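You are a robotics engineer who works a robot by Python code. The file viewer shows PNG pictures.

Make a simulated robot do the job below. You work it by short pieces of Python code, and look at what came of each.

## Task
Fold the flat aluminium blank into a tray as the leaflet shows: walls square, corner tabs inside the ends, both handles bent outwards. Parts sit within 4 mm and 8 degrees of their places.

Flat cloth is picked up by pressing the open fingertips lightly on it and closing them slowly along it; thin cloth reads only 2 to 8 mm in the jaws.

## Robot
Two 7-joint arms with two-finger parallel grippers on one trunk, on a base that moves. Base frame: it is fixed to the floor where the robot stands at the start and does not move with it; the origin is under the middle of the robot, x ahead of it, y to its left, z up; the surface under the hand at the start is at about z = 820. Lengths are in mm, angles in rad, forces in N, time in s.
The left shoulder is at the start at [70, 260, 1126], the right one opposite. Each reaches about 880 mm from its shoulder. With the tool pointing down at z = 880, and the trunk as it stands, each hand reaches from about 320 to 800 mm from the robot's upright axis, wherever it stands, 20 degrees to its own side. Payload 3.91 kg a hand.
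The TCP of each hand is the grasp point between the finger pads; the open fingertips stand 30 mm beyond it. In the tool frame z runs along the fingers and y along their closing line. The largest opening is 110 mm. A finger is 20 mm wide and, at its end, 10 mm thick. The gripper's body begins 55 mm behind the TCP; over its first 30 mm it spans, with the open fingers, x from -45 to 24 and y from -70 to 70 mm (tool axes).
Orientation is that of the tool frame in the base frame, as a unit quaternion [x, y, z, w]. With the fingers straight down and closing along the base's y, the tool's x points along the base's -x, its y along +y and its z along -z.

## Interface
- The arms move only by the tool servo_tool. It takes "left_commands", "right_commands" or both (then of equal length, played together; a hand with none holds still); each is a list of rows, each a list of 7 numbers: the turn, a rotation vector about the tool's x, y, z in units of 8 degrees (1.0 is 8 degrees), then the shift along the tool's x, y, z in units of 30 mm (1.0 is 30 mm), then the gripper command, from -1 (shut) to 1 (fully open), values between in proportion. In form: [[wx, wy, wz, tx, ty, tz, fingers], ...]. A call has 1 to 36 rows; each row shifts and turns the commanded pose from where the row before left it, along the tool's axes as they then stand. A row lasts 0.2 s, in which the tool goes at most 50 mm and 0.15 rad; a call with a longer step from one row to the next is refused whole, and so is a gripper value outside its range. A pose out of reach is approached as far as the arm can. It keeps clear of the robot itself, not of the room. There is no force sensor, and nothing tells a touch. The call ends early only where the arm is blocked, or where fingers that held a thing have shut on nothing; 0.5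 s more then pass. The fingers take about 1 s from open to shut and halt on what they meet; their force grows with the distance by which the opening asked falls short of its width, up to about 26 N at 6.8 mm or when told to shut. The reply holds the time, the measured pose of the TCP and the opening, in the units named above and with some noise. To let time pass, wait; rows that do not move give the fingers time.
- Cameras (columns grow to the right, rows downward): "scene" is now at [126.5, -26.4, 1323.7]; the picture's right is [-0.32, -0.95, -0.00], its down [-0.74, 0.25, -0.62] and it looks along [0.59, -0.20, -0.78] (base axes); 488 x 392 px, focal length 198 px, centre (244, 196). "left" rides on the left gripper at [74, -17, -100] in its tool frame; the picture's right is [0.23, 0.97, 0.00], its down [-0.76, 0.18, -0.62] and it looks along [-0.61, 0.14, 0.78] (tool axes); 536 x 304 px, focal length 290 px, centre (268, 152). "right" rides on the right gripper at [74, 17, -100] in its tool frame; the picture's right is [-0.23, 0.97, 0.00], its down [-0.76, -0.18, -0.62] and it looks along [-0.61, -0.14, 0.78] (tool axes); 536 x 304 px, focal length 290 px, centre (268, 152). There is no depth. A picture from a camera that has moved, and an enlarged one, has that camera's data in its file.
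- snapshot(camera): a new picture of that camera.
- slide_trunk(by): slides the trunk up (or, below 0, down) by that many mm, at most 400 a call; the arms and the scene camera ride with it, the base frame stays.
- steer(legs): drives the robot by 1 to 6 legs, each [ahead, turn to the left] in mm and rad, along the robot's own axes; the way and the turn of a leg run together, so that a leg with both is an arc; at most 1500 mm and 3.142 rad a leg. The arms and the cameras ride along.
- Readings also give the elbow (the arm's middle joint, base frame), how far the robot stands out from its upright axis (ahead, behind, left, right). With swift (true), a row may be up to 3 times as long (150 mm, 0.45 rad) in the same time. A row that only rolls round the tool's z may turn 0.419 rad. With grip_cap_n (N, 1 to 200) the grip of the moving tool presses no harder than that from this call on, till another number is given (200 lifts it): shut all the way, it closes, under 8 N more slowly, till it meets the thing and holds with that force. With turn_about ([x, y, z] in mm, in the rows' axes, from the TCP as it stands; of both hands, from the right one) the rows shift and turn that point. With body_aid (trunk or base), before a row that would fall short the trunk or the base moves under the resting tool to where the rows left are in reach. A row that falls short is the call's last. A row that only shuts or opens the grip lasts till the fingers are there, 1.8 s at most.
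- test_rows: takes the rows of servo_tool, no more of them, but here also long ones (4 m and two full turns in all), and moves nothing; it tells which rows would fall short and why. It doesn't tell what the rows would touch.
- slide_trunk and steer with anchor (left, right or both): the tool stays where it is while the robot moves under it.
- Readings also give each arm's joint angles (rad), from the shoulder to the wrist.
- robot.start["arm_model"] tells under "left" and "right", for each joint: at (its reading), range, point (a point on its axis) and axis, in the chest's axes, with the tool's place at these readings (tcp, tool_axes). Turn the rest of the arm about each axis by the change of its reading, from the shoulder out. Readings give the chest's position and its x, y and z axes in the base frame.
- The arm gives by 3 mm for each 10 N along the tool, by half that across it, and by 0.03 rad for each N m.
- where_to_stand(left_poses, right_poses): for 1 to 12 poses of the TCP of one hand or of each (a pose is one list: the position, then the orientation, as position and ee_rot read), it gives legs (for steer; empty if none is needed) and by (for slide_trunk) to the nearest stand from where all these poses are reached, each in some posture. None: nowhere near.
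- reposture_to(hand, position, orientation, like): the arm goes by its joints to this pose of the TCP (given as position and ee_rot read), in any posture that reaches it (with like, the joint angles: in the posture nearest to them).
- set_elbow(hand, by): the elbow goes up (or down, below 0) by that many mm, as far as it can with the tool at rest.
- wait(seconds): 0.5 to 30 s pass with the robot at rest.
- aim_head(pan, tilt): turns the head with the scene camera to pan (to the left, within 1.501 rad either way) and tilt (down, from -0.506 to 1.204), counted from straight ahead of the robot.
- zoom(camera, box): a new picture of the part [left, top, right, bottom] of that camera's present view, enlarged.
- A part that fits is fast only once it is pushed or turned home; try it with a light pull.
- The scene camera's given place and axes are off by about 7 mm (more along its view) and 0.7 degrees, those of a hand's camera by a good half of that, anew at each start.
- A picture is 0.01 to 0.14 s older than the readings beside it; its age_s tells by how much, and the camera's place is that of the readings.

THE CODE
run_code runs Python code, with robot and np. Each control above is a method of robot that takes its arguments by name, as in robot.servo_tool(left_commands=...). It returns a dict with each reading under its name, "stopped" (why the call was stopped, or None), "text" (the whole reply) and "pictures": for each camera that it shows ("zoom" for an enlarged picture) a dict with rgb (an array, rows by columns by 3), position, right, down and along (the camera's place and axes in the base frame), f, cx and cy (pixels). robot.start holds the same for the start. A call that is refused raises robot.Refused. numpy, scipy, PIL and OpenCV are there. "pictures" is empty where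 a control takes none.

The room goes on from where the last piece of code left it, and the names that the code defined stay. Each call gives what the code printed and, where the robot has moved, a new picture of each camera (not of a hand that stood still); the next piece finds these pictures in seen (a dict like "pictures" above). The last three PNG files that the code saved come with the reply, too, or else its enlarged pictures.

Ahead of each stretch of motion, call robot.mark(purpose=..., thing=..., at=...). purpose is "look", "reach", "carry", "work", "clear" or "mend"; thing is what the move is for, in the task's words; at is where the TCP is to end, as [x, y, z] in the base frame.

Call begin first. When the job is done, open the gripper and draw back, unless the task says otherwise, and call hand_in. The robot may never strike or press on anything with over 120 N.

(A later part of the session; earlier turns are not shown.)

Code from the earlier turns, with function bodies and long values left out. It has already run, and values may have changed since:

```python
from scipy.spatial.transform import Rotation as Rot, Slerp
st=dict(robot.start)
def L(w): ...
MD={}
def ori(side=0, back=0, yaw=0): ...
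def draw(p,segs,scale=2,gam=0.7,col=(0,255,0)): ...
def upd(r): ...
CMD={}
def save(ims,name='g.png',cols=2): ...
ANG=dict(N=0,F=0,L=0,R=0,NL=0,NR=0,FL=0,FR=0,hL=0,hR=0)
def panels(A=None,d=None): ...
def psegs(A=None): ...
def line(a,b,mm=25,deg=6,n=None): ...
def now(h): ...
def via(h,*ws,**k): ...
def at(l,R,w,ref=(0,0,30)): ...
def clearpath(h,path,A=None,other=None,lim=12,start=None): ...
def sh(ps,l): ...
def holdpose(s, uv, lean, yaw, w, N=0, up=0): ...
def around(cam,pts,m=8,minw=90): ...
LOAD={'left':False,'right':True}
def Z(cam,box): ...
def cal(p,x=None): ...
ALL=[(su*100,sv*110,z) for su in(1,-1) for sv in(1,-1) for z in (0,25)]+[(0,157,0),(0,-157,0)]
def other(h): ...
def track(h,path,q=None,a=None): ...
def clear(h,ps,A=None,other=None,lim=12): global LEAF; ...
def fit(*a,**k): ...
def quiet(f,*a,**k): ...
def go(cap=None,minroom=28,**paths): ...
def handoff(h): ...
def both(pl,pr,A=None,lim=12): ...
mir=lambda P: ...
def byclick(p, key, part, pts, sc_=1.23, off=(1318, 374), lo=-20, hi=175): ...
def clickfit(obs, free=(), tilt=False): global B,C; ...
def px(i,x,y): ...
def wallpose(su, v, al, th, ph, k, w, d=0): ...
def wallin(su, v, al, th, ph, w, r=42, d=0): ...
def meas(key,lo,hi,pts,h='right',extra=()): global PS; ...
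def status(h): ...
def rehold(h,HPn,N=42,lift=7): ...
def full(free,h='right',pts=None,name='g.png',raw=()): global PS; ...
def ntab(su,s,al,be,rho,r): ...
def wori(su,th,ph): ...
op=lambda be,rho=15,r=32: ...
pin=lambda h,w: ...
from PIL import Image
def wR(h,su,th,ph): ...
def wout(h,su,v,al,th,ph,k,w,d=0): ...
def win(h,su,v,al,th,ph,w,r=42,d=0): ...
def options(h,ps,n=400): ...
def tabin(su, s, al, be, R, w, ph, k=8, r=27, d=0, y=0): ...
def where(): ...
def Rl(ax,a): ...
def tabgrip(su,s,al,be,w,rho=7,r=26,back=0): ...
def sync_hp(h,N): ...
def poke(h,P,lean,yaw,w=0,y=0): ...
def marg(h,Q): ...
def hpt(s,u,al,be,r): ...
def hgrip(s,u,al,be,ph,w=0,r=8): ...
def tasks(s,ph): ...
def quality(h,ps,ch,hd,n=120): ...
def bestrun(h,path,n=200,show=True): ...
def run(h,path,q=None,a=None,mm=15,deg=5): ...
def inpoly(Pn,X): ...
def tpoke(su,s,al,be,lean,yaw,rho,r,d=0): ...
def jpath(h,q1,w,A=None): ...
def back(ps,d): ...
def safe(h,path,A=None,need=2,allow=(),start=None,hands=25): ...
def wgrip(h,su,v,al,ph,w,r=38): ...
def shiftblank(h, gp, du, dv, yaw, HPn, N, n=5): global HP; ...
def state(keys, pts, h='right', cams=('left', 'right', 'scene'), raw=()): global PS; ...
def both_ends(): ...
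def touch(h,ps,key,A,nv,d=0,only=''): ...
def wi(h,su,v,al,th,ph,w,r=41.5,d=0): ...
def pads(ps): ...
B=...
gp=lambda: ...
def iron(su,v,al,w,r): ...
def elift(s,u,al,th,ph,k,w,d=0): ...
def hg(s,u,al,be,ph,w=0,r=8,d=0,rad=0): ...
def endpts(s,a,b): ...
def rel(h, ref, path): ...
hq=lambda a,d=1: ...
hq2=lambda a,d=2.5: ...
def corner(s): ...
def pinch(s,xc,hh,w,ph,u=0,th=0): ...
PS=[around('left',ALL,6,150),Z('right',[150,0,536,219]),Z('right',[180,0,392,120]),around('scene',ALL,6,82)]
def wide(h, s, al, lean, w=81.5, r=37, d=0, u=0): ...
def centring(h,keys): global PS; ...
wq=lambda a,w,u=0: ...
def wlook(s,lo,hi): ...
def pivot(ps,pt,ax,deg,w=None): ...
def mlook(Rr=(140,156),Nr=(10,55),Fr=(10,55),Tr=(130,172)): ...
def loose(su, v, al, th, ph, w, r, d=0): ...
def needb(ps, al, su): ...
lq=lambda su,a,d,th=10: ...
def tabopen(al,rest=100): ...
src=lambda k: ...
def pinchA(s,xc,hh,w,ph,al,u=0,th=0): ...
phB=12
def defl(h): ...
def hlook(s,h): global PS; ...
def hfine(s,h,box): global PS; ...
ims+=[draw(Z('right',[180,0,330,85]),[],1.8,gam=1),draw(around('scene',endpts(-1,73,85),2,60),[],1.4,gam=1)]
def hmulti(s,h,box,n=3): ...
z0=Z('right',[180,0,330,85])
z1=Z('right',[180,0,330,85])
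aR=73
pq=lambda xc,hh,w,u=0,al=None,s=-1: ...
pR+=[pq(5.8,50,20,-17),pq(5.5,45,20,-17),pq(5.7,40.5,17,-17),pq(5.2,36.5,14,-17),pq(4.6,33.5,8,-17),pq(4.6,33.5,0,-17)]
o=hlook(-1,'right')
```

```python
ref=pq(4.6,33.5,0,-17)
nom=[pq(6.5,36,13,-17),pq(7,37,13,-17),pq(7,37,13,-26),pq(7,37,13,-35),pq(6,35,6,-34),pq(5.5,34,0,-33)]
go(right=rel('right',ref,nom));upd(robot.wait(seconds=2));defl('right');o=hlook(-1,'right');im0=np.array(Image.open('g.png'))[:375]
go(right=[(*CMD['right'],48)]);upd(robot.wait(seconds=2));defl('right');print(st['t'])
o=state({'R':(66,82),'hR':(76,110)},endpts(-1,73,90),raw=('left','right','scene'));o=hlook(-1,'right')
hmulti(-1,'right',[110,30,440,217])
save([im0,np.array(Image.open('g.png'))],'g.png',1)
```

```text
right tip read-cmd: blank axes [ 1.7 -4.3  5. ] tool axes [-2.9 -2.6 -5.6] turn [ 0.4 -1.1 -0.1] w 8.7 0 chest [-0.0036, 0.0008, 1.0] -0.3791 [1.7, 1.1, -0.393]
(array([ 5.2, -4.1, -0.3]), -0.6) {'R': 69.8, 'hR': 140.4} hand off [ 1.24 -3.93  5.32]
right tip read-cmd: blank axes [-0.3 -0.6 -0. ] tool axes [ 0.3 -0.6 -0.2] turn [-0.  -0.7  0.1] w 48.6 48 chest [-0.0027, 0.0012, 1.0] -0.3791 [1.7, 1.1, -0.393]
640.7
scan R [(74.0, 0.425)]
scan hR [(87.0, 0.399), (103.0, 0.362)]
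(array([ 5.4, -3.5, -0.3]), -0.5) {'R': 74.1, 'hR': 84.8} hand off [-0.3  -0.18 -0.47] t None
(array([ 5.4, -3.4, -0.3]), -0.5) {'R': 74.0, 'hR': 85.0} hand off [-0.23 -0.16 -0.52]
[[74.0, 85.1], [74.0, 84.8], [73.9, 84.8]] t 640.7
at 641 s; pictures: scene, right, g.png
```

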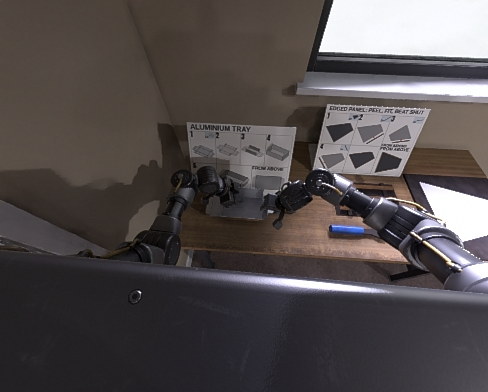

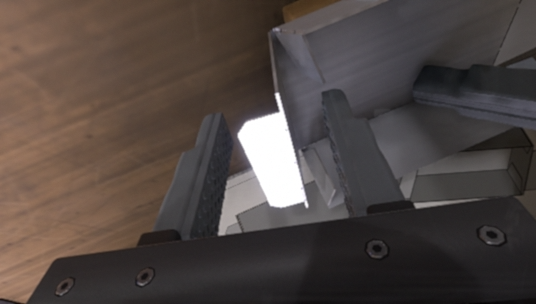

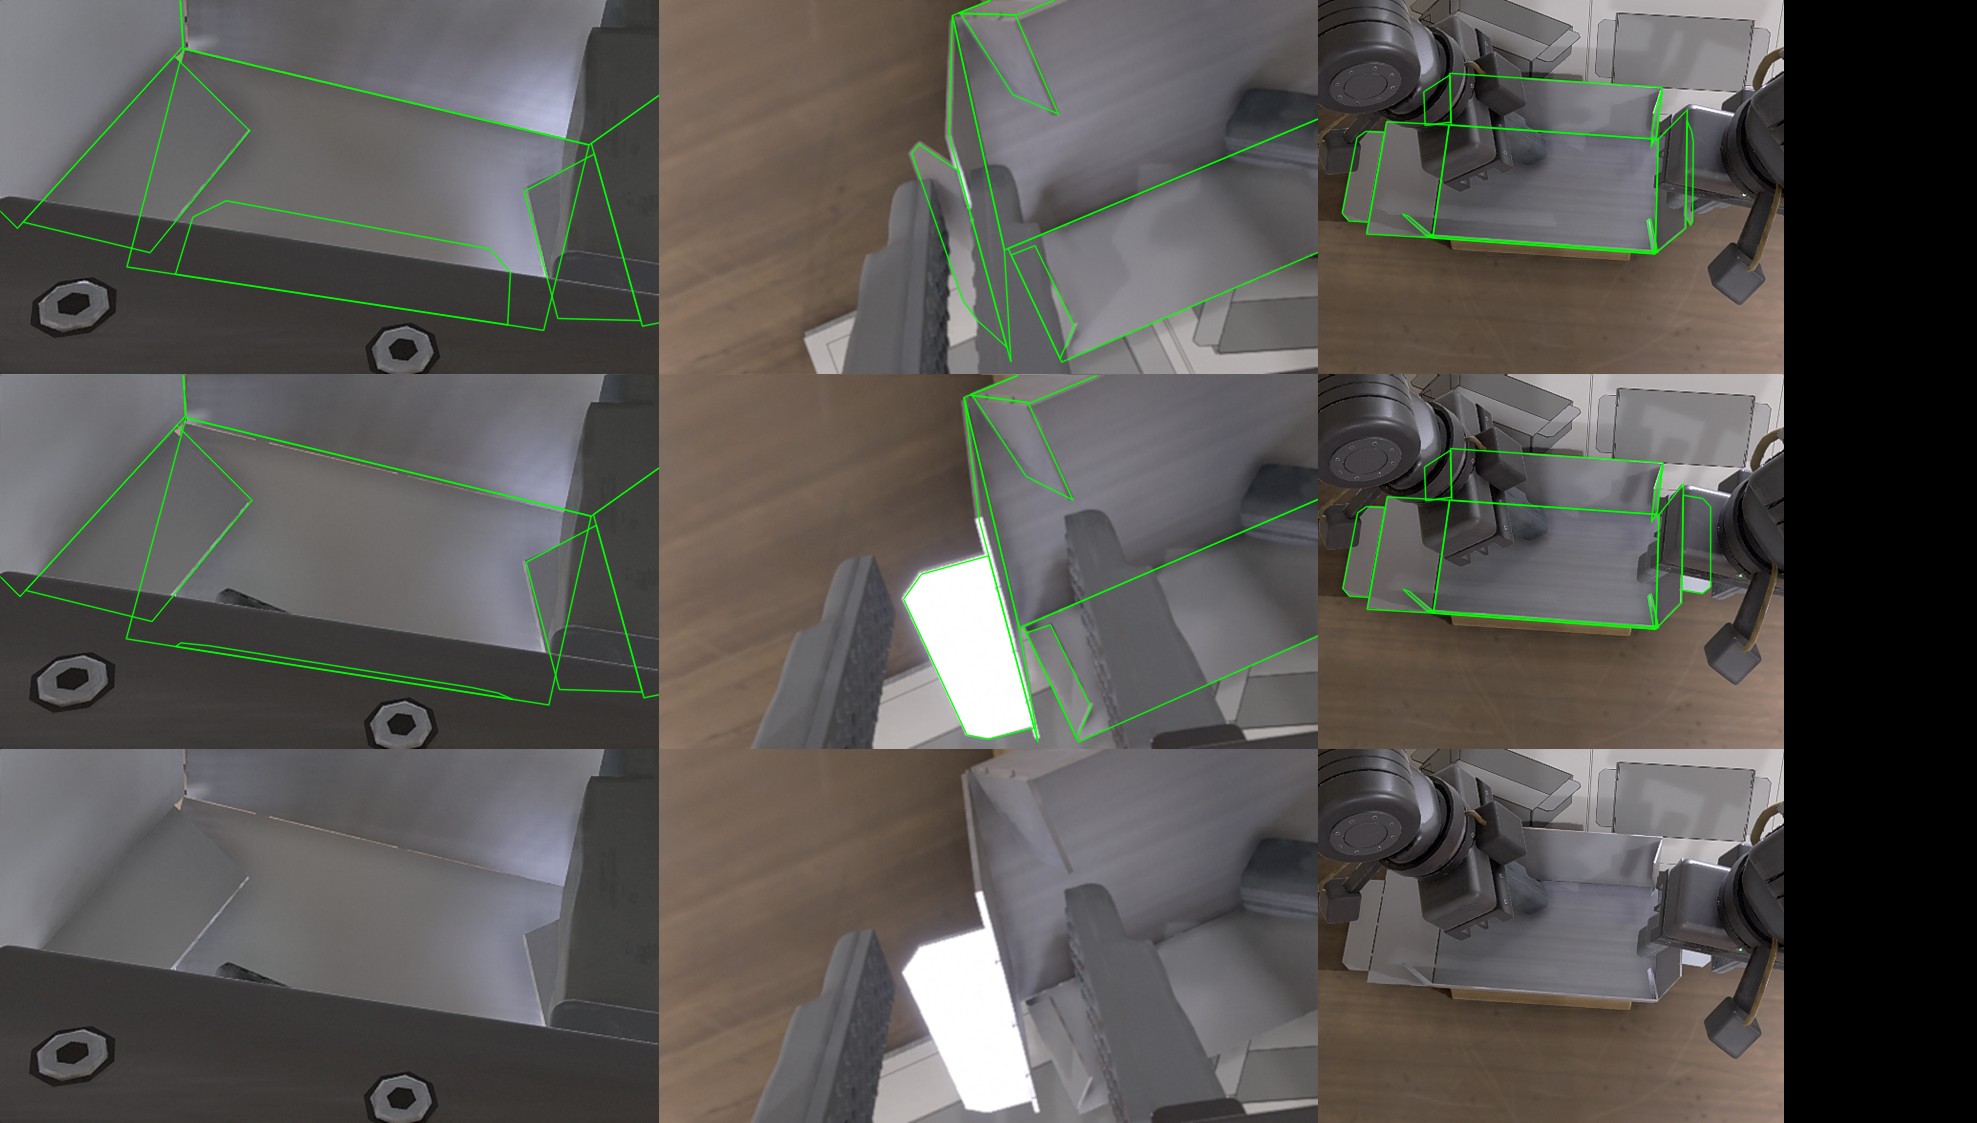

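```python
def edgepush(s,u,al,be,th,ph,w,k,d=0):
    # outer pad flat against the handle's free edge, k above the fingertip
    return at(hpt(s,u,al,be,21.5)+np.array([0,-s*d,0]),ori(s*th,ph),w,(0,s*w/2,30-k))
hR=ANG['hR']
pR=[edgepush(-1,-22,74,hR,17,phB,44,20,-2),edgepush(-1,-20,75,hR,17,phB,44,20,0)]+[edgepush(-1,-20,a,hR,17,phB,44,20+(a-74)*.12,.3) for a in (80,84.5,88)]
print([pads(p) for p in [now('right')]+pR],run('right',pR));print(clearpath('right',pR[:2]),clear('right',pR[-1],{'R':88},other('right')))
robot.mark(purpose='work',thing='right end wall: set it square',at=pR[-1][0].tolist())
go(right=pR);upd(robot.wait(seconds=.7));defl('right')
o=state({'R':(80,95),'hR':(80,100)},endpts(-1,88,88),raw=('left','right','scene'));o=hlook(-1,'right')
```

```text
[[[-31.7, -75.8, 37.9], [-31.5, -121.7, 23.9]], [[-27.1, -72.9, 36.4], [-27.1, -115.0, 23.5]], [[-25.1, -70.1, 37.0], [-25.1, -112.2, 24.1]], [[-25.0, -65.5, 39.1], [-25.0, -107.6, 26.3]], [[-24.9, -61.5, 40.8], [-24.9, -103.5, 28.0]], [[-24.8, -58.2, 42.0], [-24.8, -100.3, 29.1]]] (0.34, 200, array([ 0.74,  0.33, -1.16,  1.56, -1.13, -0.76,  2.33]))
{'tip+1:NR': 11.0, 'tip-1:hR': -0.7, 'fin-1:hR': 5.4} {'tip-1:hR': -0.7, 'fin-1:hR': 3.3}
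right tip read-cmd: blank axes [ 0.4 -0.3 -0.4] tool axes [-0.3 -0.4  0.4] turn [ 0.  -0.8 -0.2] w 44.4 44 chest [-0.0027, 0.0011, 1.0] -0.3791 [1.7, 1.1, -0.393]
scan R [(89.0, 0.53), (86.0, 0.37)]
scan hR [(81.0, 0.698), (87.0, 0.639)]
(array([ 5.4, -3.4, -0.3]), -0.5) {'R': 88.9, 'hR': 87.1} hand off [ 0.18 -0.08 -0.02] t None
(array([ 5.4, -3.4, -0.3]), -0.6) {'R': 88.9, 'hR': 86.5} hand off [ 0.06 -0.    0.25]
at 643 s; pictures: scene, right, g.png
```

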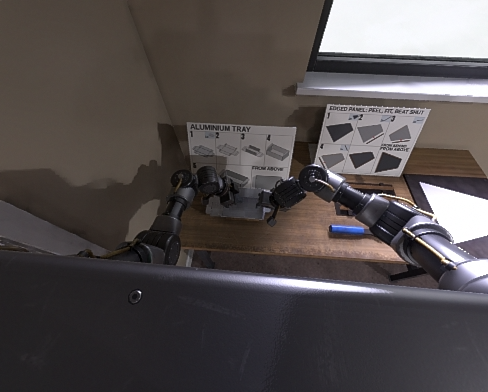

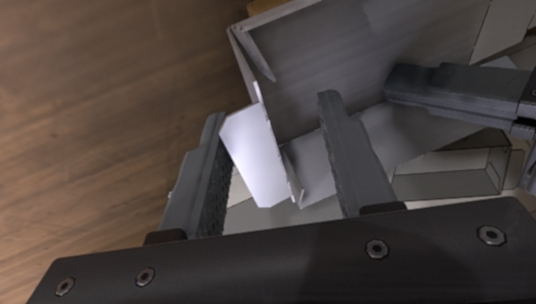

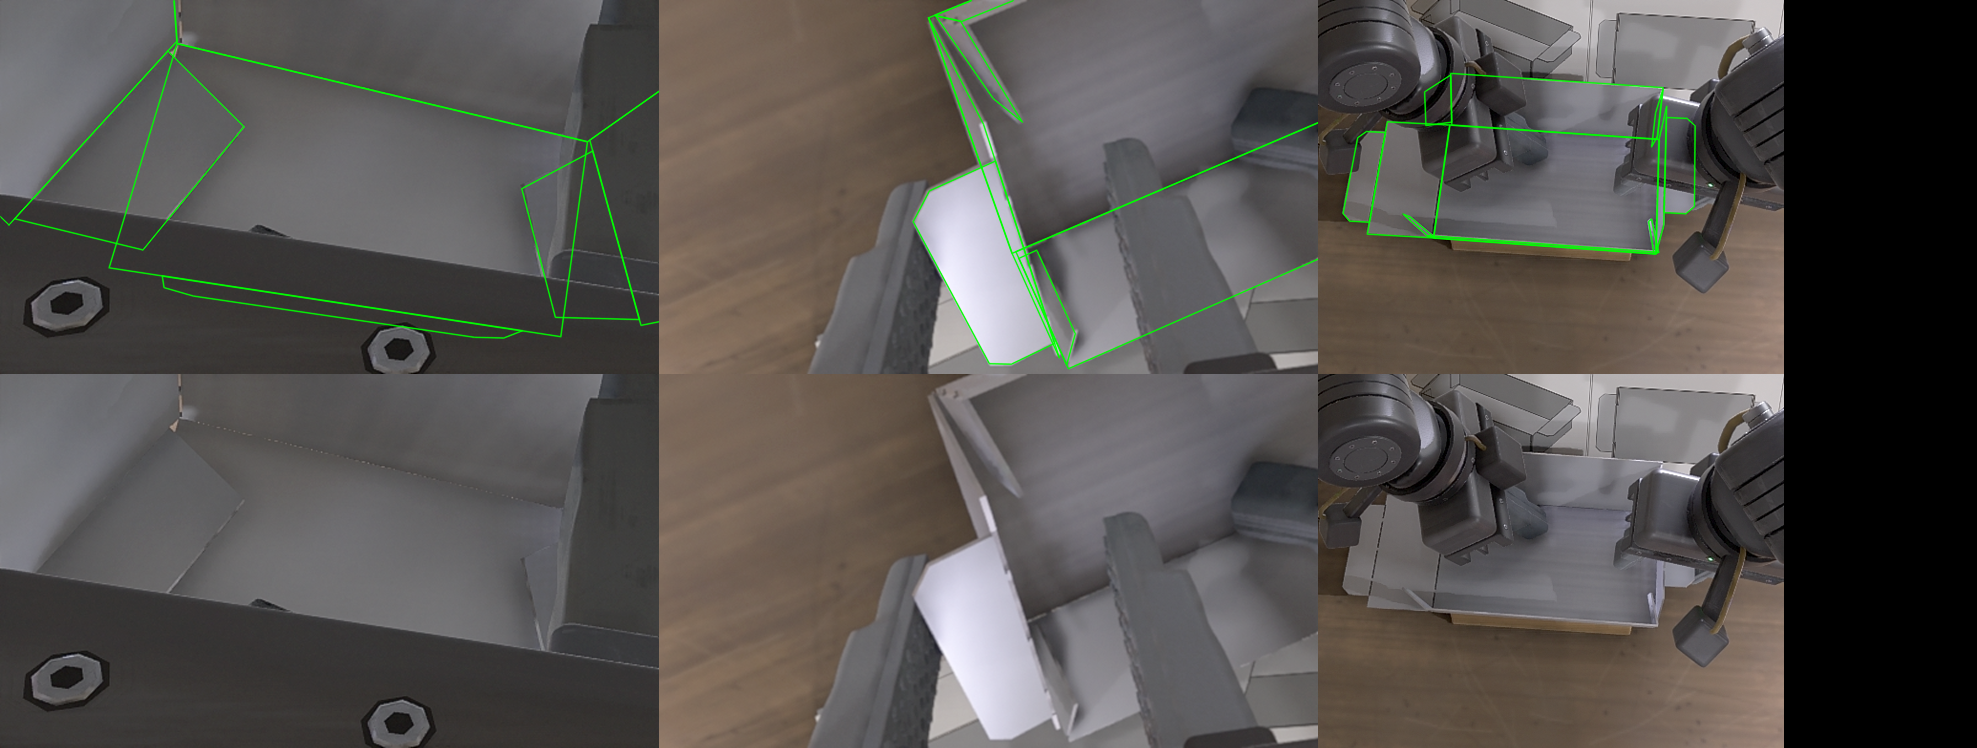

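```python
print(MD['left']['rg'].T, st['left_joint angles'])
def leftstroke(ph,u0=0,u1=0,t0=35,t1=50,a1=40,end=156):
    kk=21.5-8-9.5*np.sin(np.radians(ph))
    sq=((-2,0,6,36,-4),(0,0,6.5,36,.3),(.175,.2,7.5,33,.8),(.375,.4,8.5,29,1),(.6,.6,9.5,24,1.2),(.8,.8,10.5,18,1.2),(.975,1,kk,13,1))
    E=[elift(1,u0,a*a1 if a>0 else a,t0+(t1-t0)*f,ph,min(k,kk),w,d) for a,f,k,w,d in sq]
    al=list(np.linspace(a1,146,14))+[151,end];be=[a-a1 if a<=146 else 146-a1+(a-146)*.6 for a in al]
    G=[hg(1,u0,a,b,ph) for a,b in zip(al,be)]
    return E,G,al,be,[x[0]*a1 if x[0]>0 else x[0] for x in sq]
for ph_ in (25,32,38,45):
  for t0,t1 in ((35,50),(30,42),(25,35)):
    E,G,al,be,ae=leftstroke(ph_,12,t0=t0,t1=t1,a1=90-t1)
    print(ph_,t0,t1,end=' ');bestrun('left',E+G)
```

```text
[[-1.15 -0.4  -2.57  0.03 -1.47 -2.01 -3.  ]
 [ 2.97  2.57  2.57  2.51  1.47  2.01  3.  ]] [0.372, -0.054, -0.026, 1.183, -1.19, -1.054, -0.093]
25 35 50 margin 0.03 room 51.0 from [ 0.28 -0.34  0.96  1.42 -1.27 -1.27  0.48] to [ 0.19 -0.31  0.65  1.43 -1.35 -1.03  0.88]
25 30 42 margin 0.05 room 25.0 from [ 0.11  0.02  0.24  1.5  -1.09 -0.92  0.98] to [ 0.11 -0.13  0.21  1.54 -1.08 -0.95  1.03]
25 25 35 margin 0.03 room 51.0 from [ 0.1  -0.11  0.35  1.54 -0.99 -1.1   0.73] to [ 0.08 -0.17  0.15  1.6  -0.93 -1.09  0.9 ]
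32 35 50 margin 0.09 room 19.0 from [ 0.05 -0.09  0.42  1.51 -1.05 -0.84  0.79] to [ 0.06 -0.24  0.41  1.52 -1.08 -0.82  0.85]
32 30 42 margin 0.17 room 42.0 from [ 0.02 -0.07  0.3   1.56 -0.91 -0.88  0.75] to [ 0.02 -0.23  0.26  1.61 -0.89 -0.91  0.78]
32 25 35 margin 0.16 room 66.0 from [ 0.   -0.09  0.25  1.6  -0.77 -0.95  0.64] to [-0.01 -0.23  0.14  1.67 -0.67 -1.01  0.63]
38 35 50 margin 0.13 room 34.0 from [-0.01 -0.12  0.39  1.55 -0.91 -0.74  0.68] to [-0.01 -0.27  0.37  1.56 -0.93 -0.73  0.75]
38 30 42 margin 0.19 room 47.0 from [-0.05 -0.06  0.23  1.6  -0.74 -0.76  0.68] to [-0.06 -0.21  0.17  1.65 -0.7  -0.8   0.7 ]
38 25 35 margin 0.18 room 67.0 from [-0.06 -0.08  0.18  1.63 -0.61 -0.82  0.56] to [-0.08 -0.22  0.07  1.69 -0.49 -0.89  0.53]
45 35 50 margin 0.17 room 42.0 from [-0.09 -0.09  0.27  1.57 -0.71 -0.58  0.63] to [-0.1  -0.23  0.24  1.59 -0.72 -0.57  0.7 ]
45 30 42 margin 0.2 room 46.0 from [-0.11 -0.05  0.15  1.61 -0.56 -0.61  0.6 ] to [-0.12 -0.2   0.08  1.66 -0.52 -0.65  0.6 ]
45 25 35 margin 0.2 room 60.0 from [-0.12 -0.05  0.09  1.64 -0.44 -0.66  0.5 ] to [-0.14 -0.2  -0.02  1.7  -0.32 -0.72  0.46]
at 643 s; pictures: none, as the robot has not moved
```

```python
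def leftstroke(ph,u0=0,t0=30,t1=42,end=156,r=6.5):
    kk=21.5-r-9.5*np.sin(np.radians(ph));a1=90-t1
    sq=((-2,0,6,36,-4),(0,0,6.3,36,.3),(.15,.15,6.8,33,.8),(.32,.32,7.3,29,1),(.5,.5,7.8,25,1.2),(.67,.68,8.3,21,1.2),(.83,.85,8.8,17,1.2),(.98,1,kk,13,1))
    E=[elift(1,u0,a*a1 if a>0 else a,t0+(t1-t0)*f,ph,min(k,kk),w,d) for a,f,k,w,d in sq]
    al=list(np.linspace(a1,146,8))+[151,end];be=[a-a1 for a in al]
    G=[hg(1,u0,a,b,ph,r=r) for a,b in zip(al,be)]
    return E,G,al,be,[x[0]*a1 if x[0]>0 else x[0] for x in sq]
HPr=dict(s=-1,uv=(0,-24),lean=30,yaw=75,w=0);hr=holdpose(**HPr)
print('holder',clear('right',hr))
for ph_,u0 in ((33,0),(33,12),(36,12),(36,20)):
    E,G,al,be,ae=leftstroke(ph_,u0);print(ph_,u0);bestrun('left',[back(E[0],25)]+E+G)
    out={}
    for ps,a,b in list(zip(E,ae,[0]*len(E)))[::2]+list(zip(G,al,be))[::2]+[(G[-1],al[-1],be[-1])]:
        tb=40 if a<50 else (a if a<100 else 168)
        for k,v in clear('left',ps,{'L':a,'hL':b,'NL':tb,'FL':tb},hr,lim=25).items():
            if not k.endswith('hL') and v<out.get(k,(99,))[0]: out[k]=(v,round(a))
    print('   ',out)
    for php in (12,20,28): print('   pinch',php,end=' ');bestrun('left',[G[3],pinchA(1,5,72,20,php,86),pinchA(1,5,33,10,php,86)])
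```

```text
holder {'tip+1:base': -0.4, 'tip-1:base': -0.4}
33 0
margin 0.18 room 45.0 from [-0.04 -0.07  0.34  1.69 -1.03 -0.89  0.86] to [-0.01 -0.23  0.3   1.61 -0.96 -0.83  0.83]
    {'tip+1:L': (2.1, 156), 'tip+1:table': (8.1, -2), 'tip-1:L': (3.4, -2), 'fin-1:L': (24.2, -2), 'tip+1:base': (17.9, 156), 'fin+1:L': (22.9, 156), 'body:N': (20.7, 156), 'tip-1:base': (24.6, 156), 'body:NL': (21.7, 156)}
   pinch 12 margin 0.03 room 68.0 from [ 0.02 -0.11  0.34  1.7  -1.19 -0.82  1.11] to [ 0.32 -0.11  0.    1.47 -1.38 -1.61  1.42]
   pinch 20 margin 0.28 room 35.0 from [ 0.01 -0.09  0.3   1.71 -1.16 -0.8   1.13] to [ 0.27  0.1  -0.33  1.63 -1.04 -1.43  1.4 ]
   pinch 28 margin 0.5 room -10.0 from [-0.    0.12  0.02  1.73 -0.96 -0.68  1.29] to [ 0.27  0.3  -0.68  1.74 -0.54 -1.31  1.29]
33 12
margin 0.21 room 44.0 from [-0.01 -0.04  0.3   1.66 -1.   -0.88  0.87] to [ 0.02 -0.2   0.26  1.57 -0.93 -0.82  0.85]
    {'tip+1:L': (2.1, 156), 'tip+1:table': (8.1, -2), 'tip-1:L': (3.4, -2), 'fin-1:L': (24.2, -2), 'tip+1:base': (17.9, 156), 'fin+1:L': (22.9, 156), 'tip-1:base': (24.6, 156), 'body:N': (24.8, 156)}
   pinch 12 margin 0.1 room 87.0 from [ 0.12 -0.28  0.6   1.64 -1.33 -0.96  0.95] to [ 0.3  -0.11 -0.    1.49 -1.29 -1.61  1.32]
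   pinch 20 margin 0.14 room 36.0 from [ 0.03 -0.01  0.2   1.68 -1.09 -0.76  1.17] to [ 0.3   0.12 -0.36  1.62 -1.13 -1.41  1.52]
   pinch 28 margin 0.48 room -11.0 from [ 0.03  0.09  0.05  1.69 -0.99 -0.7   1.26] to [ 0.26  0.29 -0.67  1.74 -0.51 -1.32  1.26]
36 12
margin 0.2 room 46.0 from [-0.05 -0.05  0.28  1.68 -0.9  -0.83  0.8 ] to [-0.02 -0.21  0.24  1.59 -0.85 -0.77  0.79]
    {'tip+1:L': (2.1, 156), 'tip+1:table': (7.7, -2), 'fin+1:table': (24.8, -2), 'tip-1:L': (3.0, -2), 'fin-1:L': (23.0, -2), 'tip+1:base': (17.9, 156), 'fin+1:L': (22.1, 156), 'body:N': (20.6, 156), 'body:NL': (21.3, 156), 'tip-1:base': (24.5, 156)}
   pinch 12 margin 0.12 room 95.0 from [ 0.06 -0.27  0.54  1.67 -1.22 -0.9   0.89] to [ 0.28 -0.11 -0.02  1.52 -1.15 -1.62  1.2 ]
   pinch 20 margin 0.28 room 35.0 from [-0.01 -0.02  0.17  1.71 -0.99 -0.73  1.11] to [ 0.27  0.1  -0.33  1.63 -1.04 -1.43  1.41]
   pinch 28 margin 0.03 room -9.0 from [ 0.12 -0.37  0.72  1.66 -1.3  -0.99  0.8 ] to [ 0.15  0.18 -0.59  1.76 -0.   -1.34  0.66]
36 20
margin 0.2 room 46.0 from [-0.03 -0.04  0.27  1.66 -0.89 -0.83  0.8 ] to [-0.   -0.2   0.23  1.57 -0.84 -0.77  0.79]
    {'tip+1:L': (2.1, 156), 'tip+1:table': (7.7, -2), 'fin+1:table': (24.8, -2), 'tip-1:FL': (21.6, -2), 'tip-1:L': (3.0, -2), 'fin-1:L': (23.0, -2), 'tip+1:base': (17.9, 156), 'fin+1:L': (22.1, 156), 'tip-1:base': (24.5, 156)}
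   pinch 12 margin 0.13 room 95.0 from [ 0.08 -0.26  0.53  1.65 -1.19 -0.9   0.89] to [ 0.28 -0.11 -0.02  1.52 -1.14 -1.62  1.19]
   pinch 20 margin 0.25 room 34.0 from [ 0.01 -0.    0.15  1.68 -0.97 -0.72  1.12] to [ 0.27  0.1  -0.34  1.63 -1.06 -1.42  1.43]
   pinch 28 margin 0.03 room -9.0 from [ 0.14 -0.36  0.71  1.64 -1.28 -0.99  0.78] to [ 0.15  0.18 -0.59  1.76 -0.01 -1.34  0.66]
at 643 s; pictures: none, as the robot has not moved
```

```python
ol=handoff('left');tp=(CMD['left'][0]+B@ol,CMD['left'][1],0);print('left contact',L(tp[0]+tp[1]@[9.5,0,29.8]))
for ph_,u0 in ((33,4),(36,8),(38,10)):
    E,G,al,be,ae=leftstroke(ph_,u0)
    l0=sh(now('left'),(2,2.5,12));l1=sh(l0,(-3,6,22));eh=back(E[0],24);l2=sh(line(l1,eh,n=4)[0],(0,0,22));l3=sh(line(l1,eh,n=4)[2],(0,8,22))
    pL=via('left',l0,n=2)+line(l0,l1,n=2)+line(l1,l2,deg=7.5)+line(l2,l3,deg=7.5)+line(l3,eh,deg=7.5)
    print(ph_,len(pL),run('left',pL),run('left',pL+E+G),run('left',pL+E+G+[G[3],back(G[3],20),pinchA(1,5,72,20,14,86),pinchA(1,5,33,10,14,86)]))
print(clearpath('left',pL[2:],start=l0,lim=20))
print([L(p+30*R[:,2]).round().tolist() for p,R,w in pL])
```

```text
left true tip - commanded [[2.11 1.16 8.78]]
left contact [25.36 19.78 -0.21]
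33 16 (0.03, 36.0, array([-0.02, -0.11,  0.4 ,  1.67, -1.05, -0.92,  0.8 ])) (0.03, 36.0, array([ 0.01, -0.27,  0.36,  1.59, -0.98, -0.87,  0.77])) (0.03, -20.0, array([ 0.85,  0.37, -1.27,  1.52, -1.27, -0.82,  2.44]))
36 16 (0.03, 49.0, array([-0.03, -0.17,  0.45,  1.68, -0.98, -0.9 ,  0.67])) (0.03, 49.0, array([-0.  , -0.33,  0.41,  1.6 , -0.93, -0.85,  0.66])) (0.03, 49.0, array([ 0.31, -0.06, -0.08,  1.5 , -1.36, -1.55,  1.47]))
38 16 (0.03, 57.0, array([-0.04, -0.21,  0.48,  1.68, -0.94, -0.88,  0.59])) (0.03, 57.0, array([-0.01, -0.36,  0.45,  1.6 , -0.9 , -0.83,  0.58])) (0.03, 57.0, array([ 0.27, -0.07, -0.08,  1.55, -1.16, -1.57,  1.26]))
{'tip+1:base': 8.1, 'tip+1:F': 17.2, 'tip-1:base': 8.0, 'tip+1:hL': 6.7, 'tip-1:L': 19.5, 'tip-1:hL': 19.8}
[[26.0, 12.0, 2.0], [27.0, 13.0, 8.0], [26.0, 16.0, 19.0], [24.0, 19.0, 30.0], [22.0, 29.0, 36.0], [19.0, 39.0, 42.0], [17.0, 50.0, 48.0], [15.0, 62.0, 47.0], [12.0, 74.0, 46.0], [10.0, 86.0, 45.0], [8.0, 99.0, 43.0], [5.0, 111.0, 42.0], [3.0, 124.0, 41.0], [1.0, 133.0, 32.0], [-2.0, 142.0, 23.0], [-5.0, 151.0, 14.0]]
at 643 s; pictures: none, as the robot has not moved
```

```python
def swingtwist(Ra,Rb,fs,ft):
    za,zb=Ra[:,2],Rb[:,2];ax=np.cross(za,zb);an=np.arctan2(np.linalg.norm(ax),za@zb);ax=ax/np.linalg.norm(ax)
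    S=lambda f:Rot.from_rotvec(ax*an*f).as_matrix();tw=Rot.from_matrix((S(1)@Ra).T@Rb).as_rotvec()
    return S(fs)@Ra@Rot.from_rotvec(tw*ft).as_matrix()
from scipy.interpolate import PchipInterpolator
def flow(a,b,mids,n,fs=lambda s:s,ft=lambda s:s,fw=lambda s:s):
    # fingertip on a smooth curve through mids (blank frame), lean and roll at their own paces
    tip=lambda ps:L(ps[0]+30*ps[1][:,2]);X=np.array([tip(a)]+list(mids)+[tip(b)],float);t=np.r_[0,np.cumsum(np.linalg.norm(np.diff(X,axis=0),axis=1))];f=PchipInterpolator(t/t[-1],X)
    cl=lambda x:float(np.clip(x,0,1))
    return [at(f(s),swingtwist(a[1],b[1],cl(fs(s)),cl(ft(s))),a[2]+(b[2]-a[2])*cl(fw(s))) for s in np.arange(1,n+1)/n]
phL,uL=36,8
E,G,al,be,ae=leftstroke(phL,uL);eh=back(E[0],26)
l0=sh(now('left'),(2,2,12))
for a_,b_ in ((1.6,0),(2,.1),(2,.25)):
    pL=via('left',l0,n=2)+flow(l0,eh,[(23,20,28),(15,70,48),(2,135,42)],14,lambda s:a_*s,lambda s:(s-b_)/(1-b_))
    Q=quiet(track,'left',pL);print(a_,b_,marg('left',Q),run('left',pL+E+G),run('left',pL+E+G+[G[3],back(G[3],20),pinchA(1,5,72,20,14,86),pinchA(1,5,33,10,14,86)]))
print(Q.T)
print(clearpath('left',pL[2:],start=l0,lim=20))
r0=sh(now('right'),(0,-5,-.5));r1=back(r0,34)
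for yaw,lean in ((75,30),(60,30),(45,30)):
    HPr=dict(s=-1,uv=(0,-22),lean=lean,yaw=yaw,w=0);hu=holdpose(**HPr,up=10)
    pR=[r0]+line(r0,r1,n=2)+flow(r1,hu,[(-18,-65,74),(-5,-38,50)],10,lambda s:1.3*s,lambda s:1.3*s,lambda s:2*s)
    print(yaw,run('right',pR+[holdpose(**HPr,N=45)]),clearpath('right',pR,start=r0),clear('right',holdpose(**HPr),None,G[-1],lim=20))
```

```text
1.6 0 [0.29 0.25 0.24 0.25 0.28 0.28 0.28 0.27 0.26 0.25 0.23 0.22 0.22 0.21 0.2  0.19] (0.04, 59.0, array([ 0.01, -0.36,  0.47,  1.59, -0.95, -0.87,  0.61])) (0.04, 59.0, array([ 0.3 , -0.06, -0.08,  1.52, -1.29, -1.56,  1.39]))
2 0.1 [0.29 0.25 0.26 0.31 0.33 0.32 0.32 0.31 0.29 0.28 0.27 0.26 0.25 0.24 0.23 0.22] (0.06, 58.0, array([ 0.  , -0.34,  0.43,  1.59, -0.93, -0.86,  0.64])) (0.04, 58.0, array([ 0.31, -0.06, -0.08,  1.5 , -1.35, -1.55,  1.46]))
2 0.25 [0.29 0.25 0.26 0.31 0.37 0.38 0.37 0.35 0.33 0.31 0.3  0.28 0.27 0.26 0.24 0.22] (0.07, 51.0, array([-0.  , -0.34,  0.43,  1.59, -0.93, -0.85,  0.65])) (0.03, 51.0, array([ 0.31, -0.06, -0.09,  1.5 , -1.36, -1.55,  1.47]))
[[ 0.38  0.39  0.33  0.27  0.21  0.15  0.08  0.02 -0.04 -0.04 -0.04 -0.03 -0.03 -0.02 -0.03 -0.03]
 [-0.06 -0.06 -0.06 -0.05 -0.03 -0.03 -0.03 -0.05 -0.07 -0.09 -0.1  -0.12 -0.13 -0.15 -0.16 -0.18]
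 [-0.03 -0.02 -0.02 -0.03 -0.04 -0.03 -0.01  0.02  0.05  0.12  0.2   0.26  0.32  0.38  0.42  0.47]
 [ 1.16  1.17  1.31  1.42  1.52  1.6   1.67  1.72  1.76  1.76  1.76  1.76  1.76  1.75  1.72  1.68]
 [-1.18 -1.21 -1.21 -1.16 -1.08 -1.   -0.9  -0.79 -0.69 -0.77 -0.84 -0.91 -0.97 -1.   -1.01 -1.  ]
 [-1.06 -1.07 -1.08 -1.08 -1.06 -1.04 -1.02 -0.99 -0.93 -0.94 -0.94 -0.94 -0.94 -0.94 -0.92 -0.91]
 [-0.1  -0.07 -0.05 -0.06 -0.09 -0.1  -0.08 -0.07 -0.07  0.05  0.18  0.31  0.43  0.54  0.61  0.67]]
{'tip+1:base': 9.0, 'tip+1:F': 17.6, 'tip-1:base': 8.6, 'tip+1:hL': 8.8}
75 (0.2, 200, array([ 0.83,  0.23, -1.42,  1.24, -0.75, -0.35,  0.85])) {'tip-1:hR': 4.6, 'fin-1:hR': 6.9, 'tip+1:base': 9.6, 'tip-1:base': 9.6} {'tip+1:base': -0.4, 'tip+1:other': 44, 'tip-1:base': -0.4, 'body:R': 15.3, 'body:hR': 15.1}
60 (0.2, 200, array([ 0.79,  0.25, -1.43,  1.34, -0.65, -0.53,  1.07])) {'tip-1:hR': 4.6, 'fin-1:hR': 6.9, 'tip+1:base': 9.6, 'tip-1:base': 9.6} {'tip+1:base': -0.4, 'tip+1:other': 42, 'tip-1:base': -0.4, 'body:R': 15.3, 'body:hR': 14.6, 'body:other': 41}
45 (0.2, 200, array([ 0.78,  0.25, -1.48,  1.39, -0.57, -0.71,  1.31])) {'tip-1:hR': 4.6, 'fin-1:hR': 6.9, 'tip+1:base': 9.6, 'tip-1:base': 9.6} {'tip+1:base': -0.4, 'tip+1:other': 43, 'fin+1:other': 45, 'tip-1:base': -0.4, 'body:R': 15.4, 'body:hR': 14.5, 'body:other': 26}
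at 643 s; pictures: none, as the robot has not moved
```

```python
pL=[now('left')]+via('left',l0,n=2)+flow(l0,eh,[(23,20,28),(15,70,48),(2,135,42)],14,lambda s:1.8*s,lambda s:(s-.05)/.95)
HPr=dict(s=-1,uv=(0,-22),lean=28,yaw=75,w=0);hu=holdpose(**HPr,up=10)
pR=[r0]+line(r0,r1,n=3)+flow(r1,hu,[(-18,-65,74),(-5,-38,50)],13,lambda s:1.3*s,lambda s:1.3*s,lambda s:2*s)
print(both(pL,pR));safe('right',pR,start=r0,need=3,hands=-1);safe('left',pL[3:],start=l0,need=3)
assert min([v for k,v in both(pL,pR).items() if 'other' in k]+[99])>25
robot.mark(purpose='reach',thing='left end wall and its handle (right hand takes over holding the base)',at=E[0][0].tolist())
go(left=pL,right=pR);HP=HPr;LOAD.update(left=True,right=True)
o=full(('R','hR','N','F','NL','FL','L'),'right',list(ALL),raw=('left','right','scene'));ol=handoff('left');print(st['left_joint angles'],st['chest axes'][2])
```

```text
{'l tip+1:base': -0.7, 'l tip-1:base': -0.7, 'r tip-1:hR': 4.6, 'r fin-1:hR': 6.9, 'l tip+1:hL': 8.8, 'r tip+1:base': 9.6, 'r tip-1:base': 9.6}
right {'tip-1:hR': 4.6, 'fin-1:hR': 6.9, 'tip+1:other': 17, 'tip-1:other': 13, 'fin+1:other': 34, 'fin-1:other': 34, 'bump:other': 34, 'body:other': 39, 'tip+1:base': 9.6, 'tip-1:base': 9.6}
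left {'tip+1:base': 9.0, 'tip-1:base': 8.7, 'tip+1:hL': 8.8}
fit n=270 rms 0.62 shift [ 0.05  0.01 -0.   -0.01 -0.02 -0.  ] {'R': '88.9+-0.4', 'hR': '87.8+-1.6', 'N': '67.3+-0.3', 'F': '67.0+-0.5', 'NL': '35.5+-0.7', 'FL': '36.3+-0.7', 'L': '-2.1+-0.2'}
   left 84 [-0.03 -0.18 -0.37  0.12  0.16  0.15]
   right 71 [-0.11  0.03  0.39  0.03 -0.07 -0.05]
   scene 115 [ 0.02 -0.02 -0.01 -0.02  0.01 -0.01]
   from start [ 6.28 -2.36 -0.3 ] -0.45
right true tip - commanded [[-0.51 -0.44  0.15]]
left true tip - commanded [[-2.87  0.3   0.39]]
[-0.044, -0.183, 0.469, 1.709, -1.005, -0.911, 0.677] [-0.0002, 0.0, 1.0]
at 647 s; pictures: scene, right, left, g.png
```

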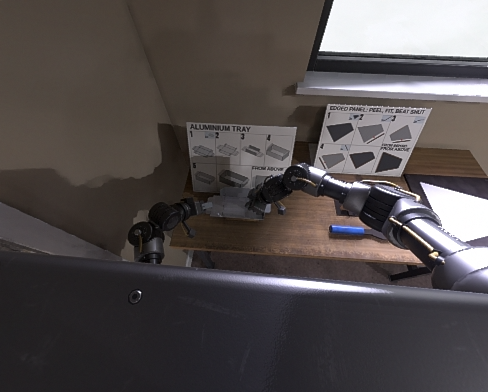

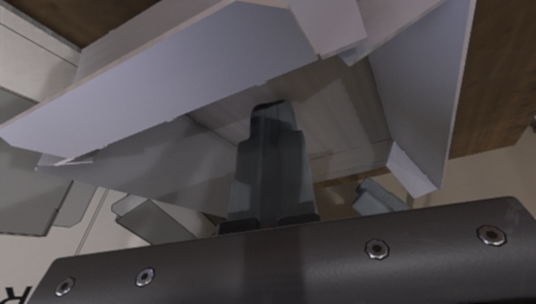

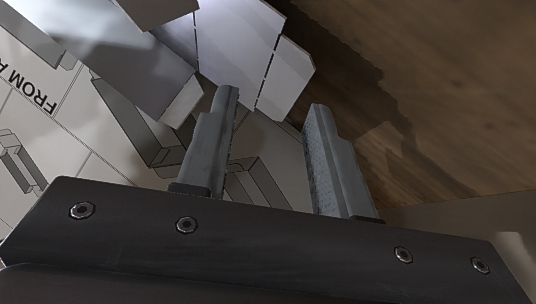

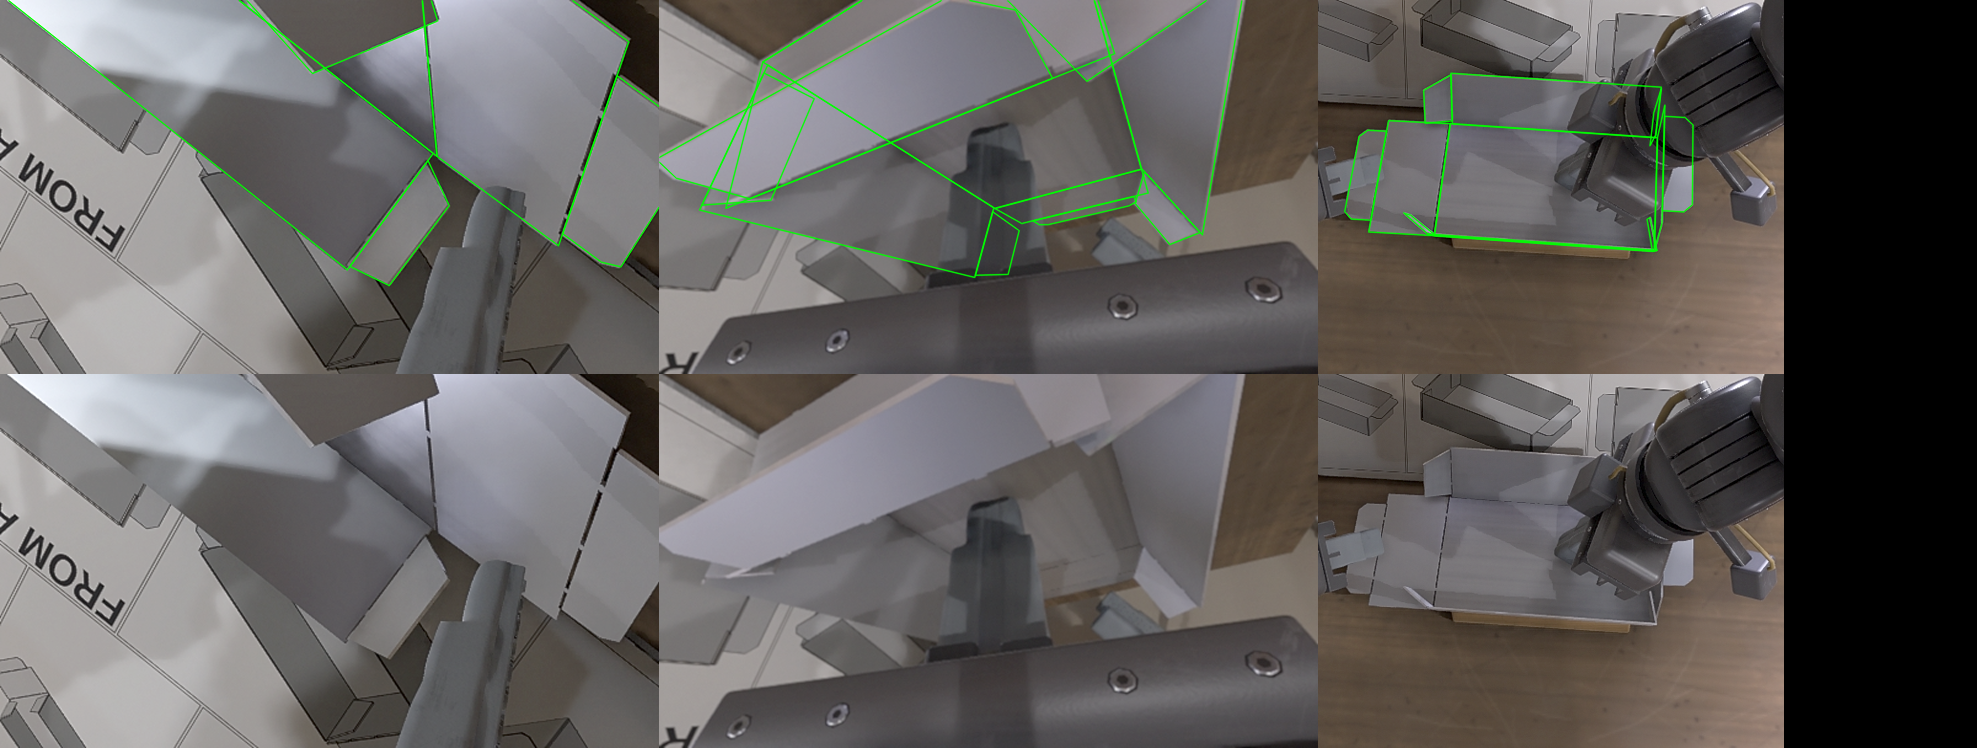

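```python
CMD['right']=(CMD['right'][0]+B@(.8*o),CMD['right'][1]);CMD['left']=(CMD['left'][0]+B@(.9*ol),CMD['left'][1])
E,G,al,be,ae=leftstroke(phL,uL)
pR=via('right',holdpose(**HP),n=2)+line(holdpose(**HP),holdpose(**HP,N=42),n=3)
pL=via('left',E[0],n=5);safe('left',pL,need=1.5)
for ps,a in zip(E,ae): print(round(a),clear('left',ps,{'L':a},other('left'),lim=8))
robot.mark(purpose='work',thing='left end wall',at=G[-1][0].tolist())
go(left=pL+E[1:],right=pR)
LE=np.vstack([panels({'L':47})[k] for k in ('L','hL','NL','FL')])
o=state({'L':(34,54),'hL':(-15,5),'NL':(32,56),'FL':(32,56)},LE,'left',raw=('left','right','scene'));defl('left');defl('right');print(st['left_joint angles'])
```

```text
left {'tip+1:hL': 3.1, 'tip-1:L': 3.1, 'tip+1:table': 7.7}
-2 {'tip+1:hL': 3.6, 'tip+1:table': 7.7, 'tip-1:L': 3.0}
0 {'tip+1:hL': -0.7, 'tip-1:L': 6.1}
7 {'tip+1:hL': -0.7}
15 {'tip+1:hL': -0.7}
24 {'tip+1:hL': -0.7, 'fin+1:hL': 7.9}
32 {'tip+1:hL': -0.7, 'fin+1:hL': 7.5}
40 {'tip+1:L': 6.5, 'tip+1:hL': -0.7, 'fin+1:hL': 7.1}
47 {'tip+1:L': 5.5, 'tip+1:hL': -0.7, 'fin+1:hL': 6.6}
scan L [(47.0, 0.521), (39.0, 0.189)]
scan hL [(-6.0, 0.62), (-2.0, 0.495)]
scan NL [(49.0, 0.571), (35.0, 0.302)]
scan FL [(51.0, 0.391), (40.0, 0.33), (33.0, 0.327)]
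(array([ 6. , -3. , -0.3]), -0.5) {'L': 46.4, 'hL': -4.7, 'NL': 46.6, 'FL': 48.4} hand off [-3.81 -1.41 -0.86] t None
left tip read-cmd: blank axes [-4.  -1.7  0.2] tool axes [ 3.8 -1.4 -1.6] turn [-0.4 -0.2  0.1] w 13.5 13 chest [-0.0025, 0.0006, 1.0] -0.3791 [1.7, 1.1, -0.393]
right tip read-cmd: blank axes [ 0.1 -1.5 11.8] tool axes [ -4.4  -0.5 -11.1] turn [ 0.6 -0.  -0.3] w 0.0 0.0 chest [-0.0025, 0.0006, 1.0] -0.3791 [1.7, 1.1, -0.393]
[0.021, -0.145, 0.466, 1.672, -1.201, -0.801, 0.986]
at 650 s; pictures: scene, right, left, g.png
```

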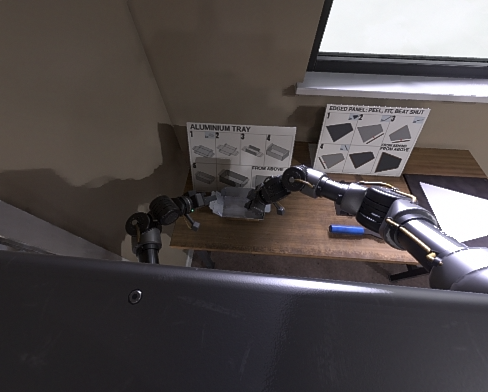

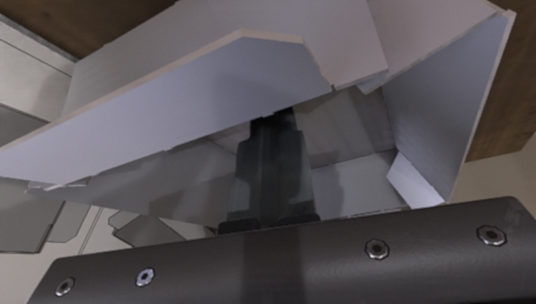

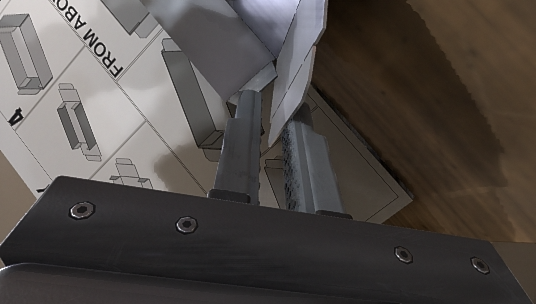

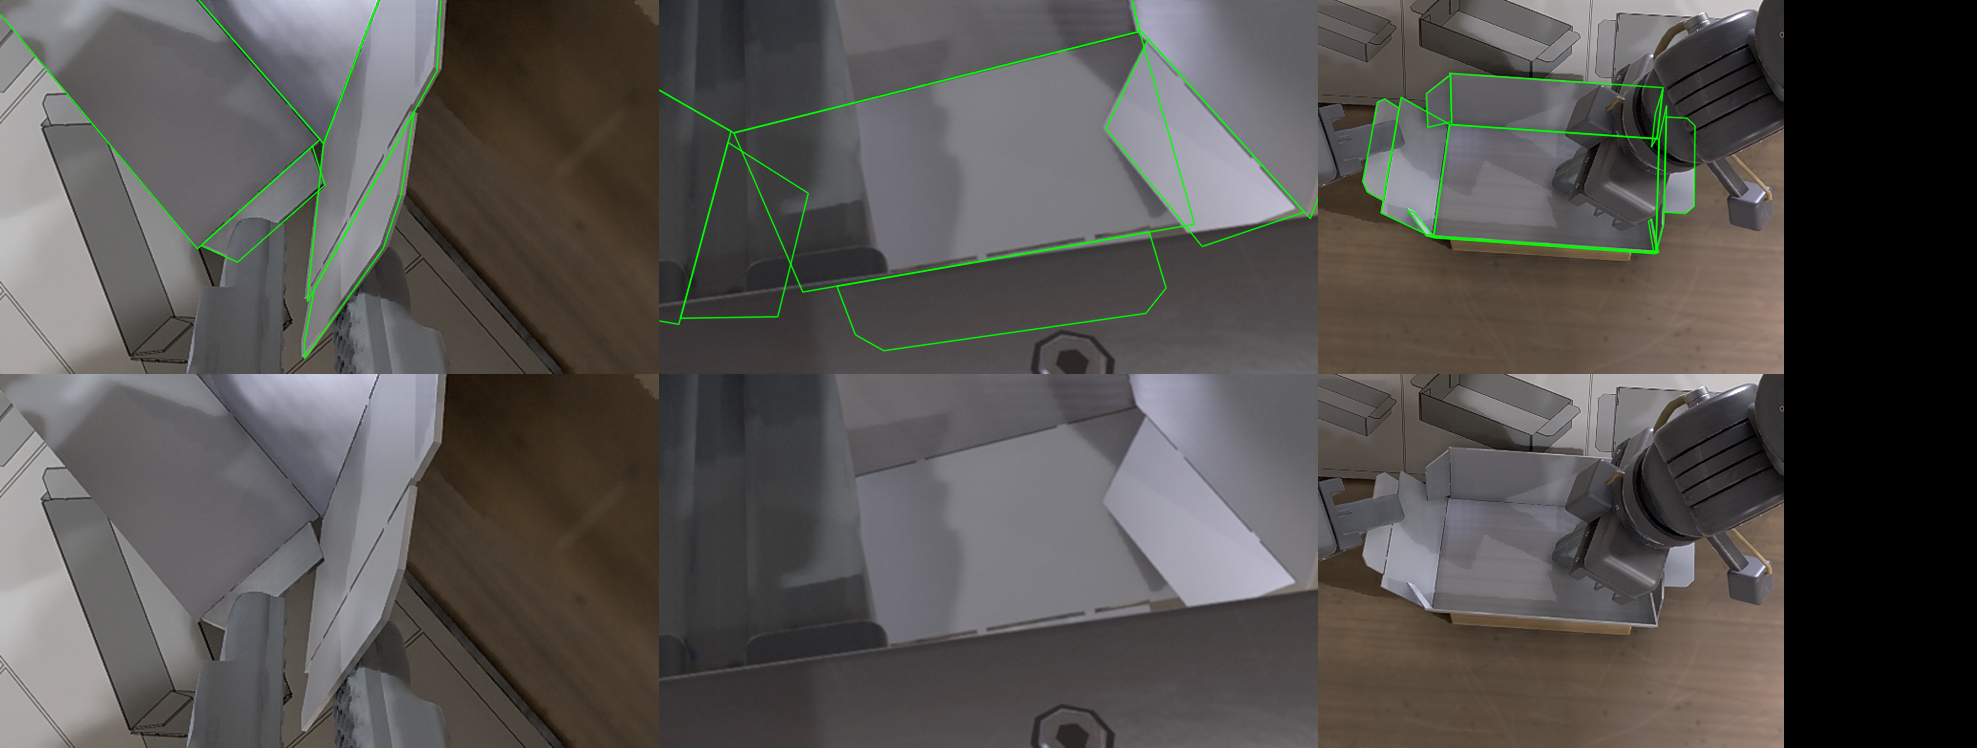

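```python
CMD['left']=(CMD['left'][0]+B@np.array([0,-1.3,-.4]),CMD['left'][1])
hq=lambda a,d=1,b=None:hg(1,uL,a,a-48 if b is None else b,phL,r=6.5,d=d,rad=1)
g=hg(1,uL,48,0,phL,r=6.5);go(left=[g,g,g]);print(st['left_gripper_width'])
go(left=[hq(a,d) for a,d in ((55,1),(63,1),(71,1),(79,1.2),(87,1.4),(94,1.6),(100,2),(106,2),(112,2))])
o=state({'L':(100,118),'hL':(48,70),'NL':(110,155),'FL':(110,155),'N':(55,72),'F':(55,72)},endpts(1,110,62),'left',raw=('left','right','scene'));defl('left');defl('right');print(st['left_joint angles'])
```

```text
0.2
scan L [(106.0, 0.431), (115.0, 0.286), (109.0, 0.284)]
scan hL [(59.0, 0.549), (55.0, 0.505), (63.0, 0.437)]
scan NL [(117.0, 0.587), (130.0, 0.365), (132.0, 0.357)]
scan FL [(116.0, 0.242), (124.0, 0.238), (113.0, 0.22)]
scan N [(66.0, 0.569), (57.0, 0.341)]
scan F [(64.0, 0.333)]
(array([ 7. , -2.3, -0.3]), -0.4) {'L': 107.4, 'hL': 59.3, 'NL': 126.4, 'FL': 129.3, 'N': 67.8, 'F': 66.6} hand off [-2.01  6.35  1.78] t None
left tip read-cmd: blank axes [-1.5  6.2  2.3] tool axes [-2.2  3.  -5.7] turn [-0.7 -0.5  0.5] w 0.3 0 chest [-0.0026, 0.0014, 1.0] -0.3792 [1.7, 1.1, -0.393]
right tip read-cmd: blank axes [ 0.6 -1.4 11.8] tool axes [ -4.5  -0.9 -11. ] turn [ 0.8  0.1 -0.3] w 0.0 0.0 chest [-0.0026, 0.0014, 1.0] -0.3792 [1.7, 1.1, -0.393]
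[-0.021, -0.171, 0.305, 1.719, -1.023, -0.826, 0.951]
at 653 s; pictures: scene, left, g.png
```

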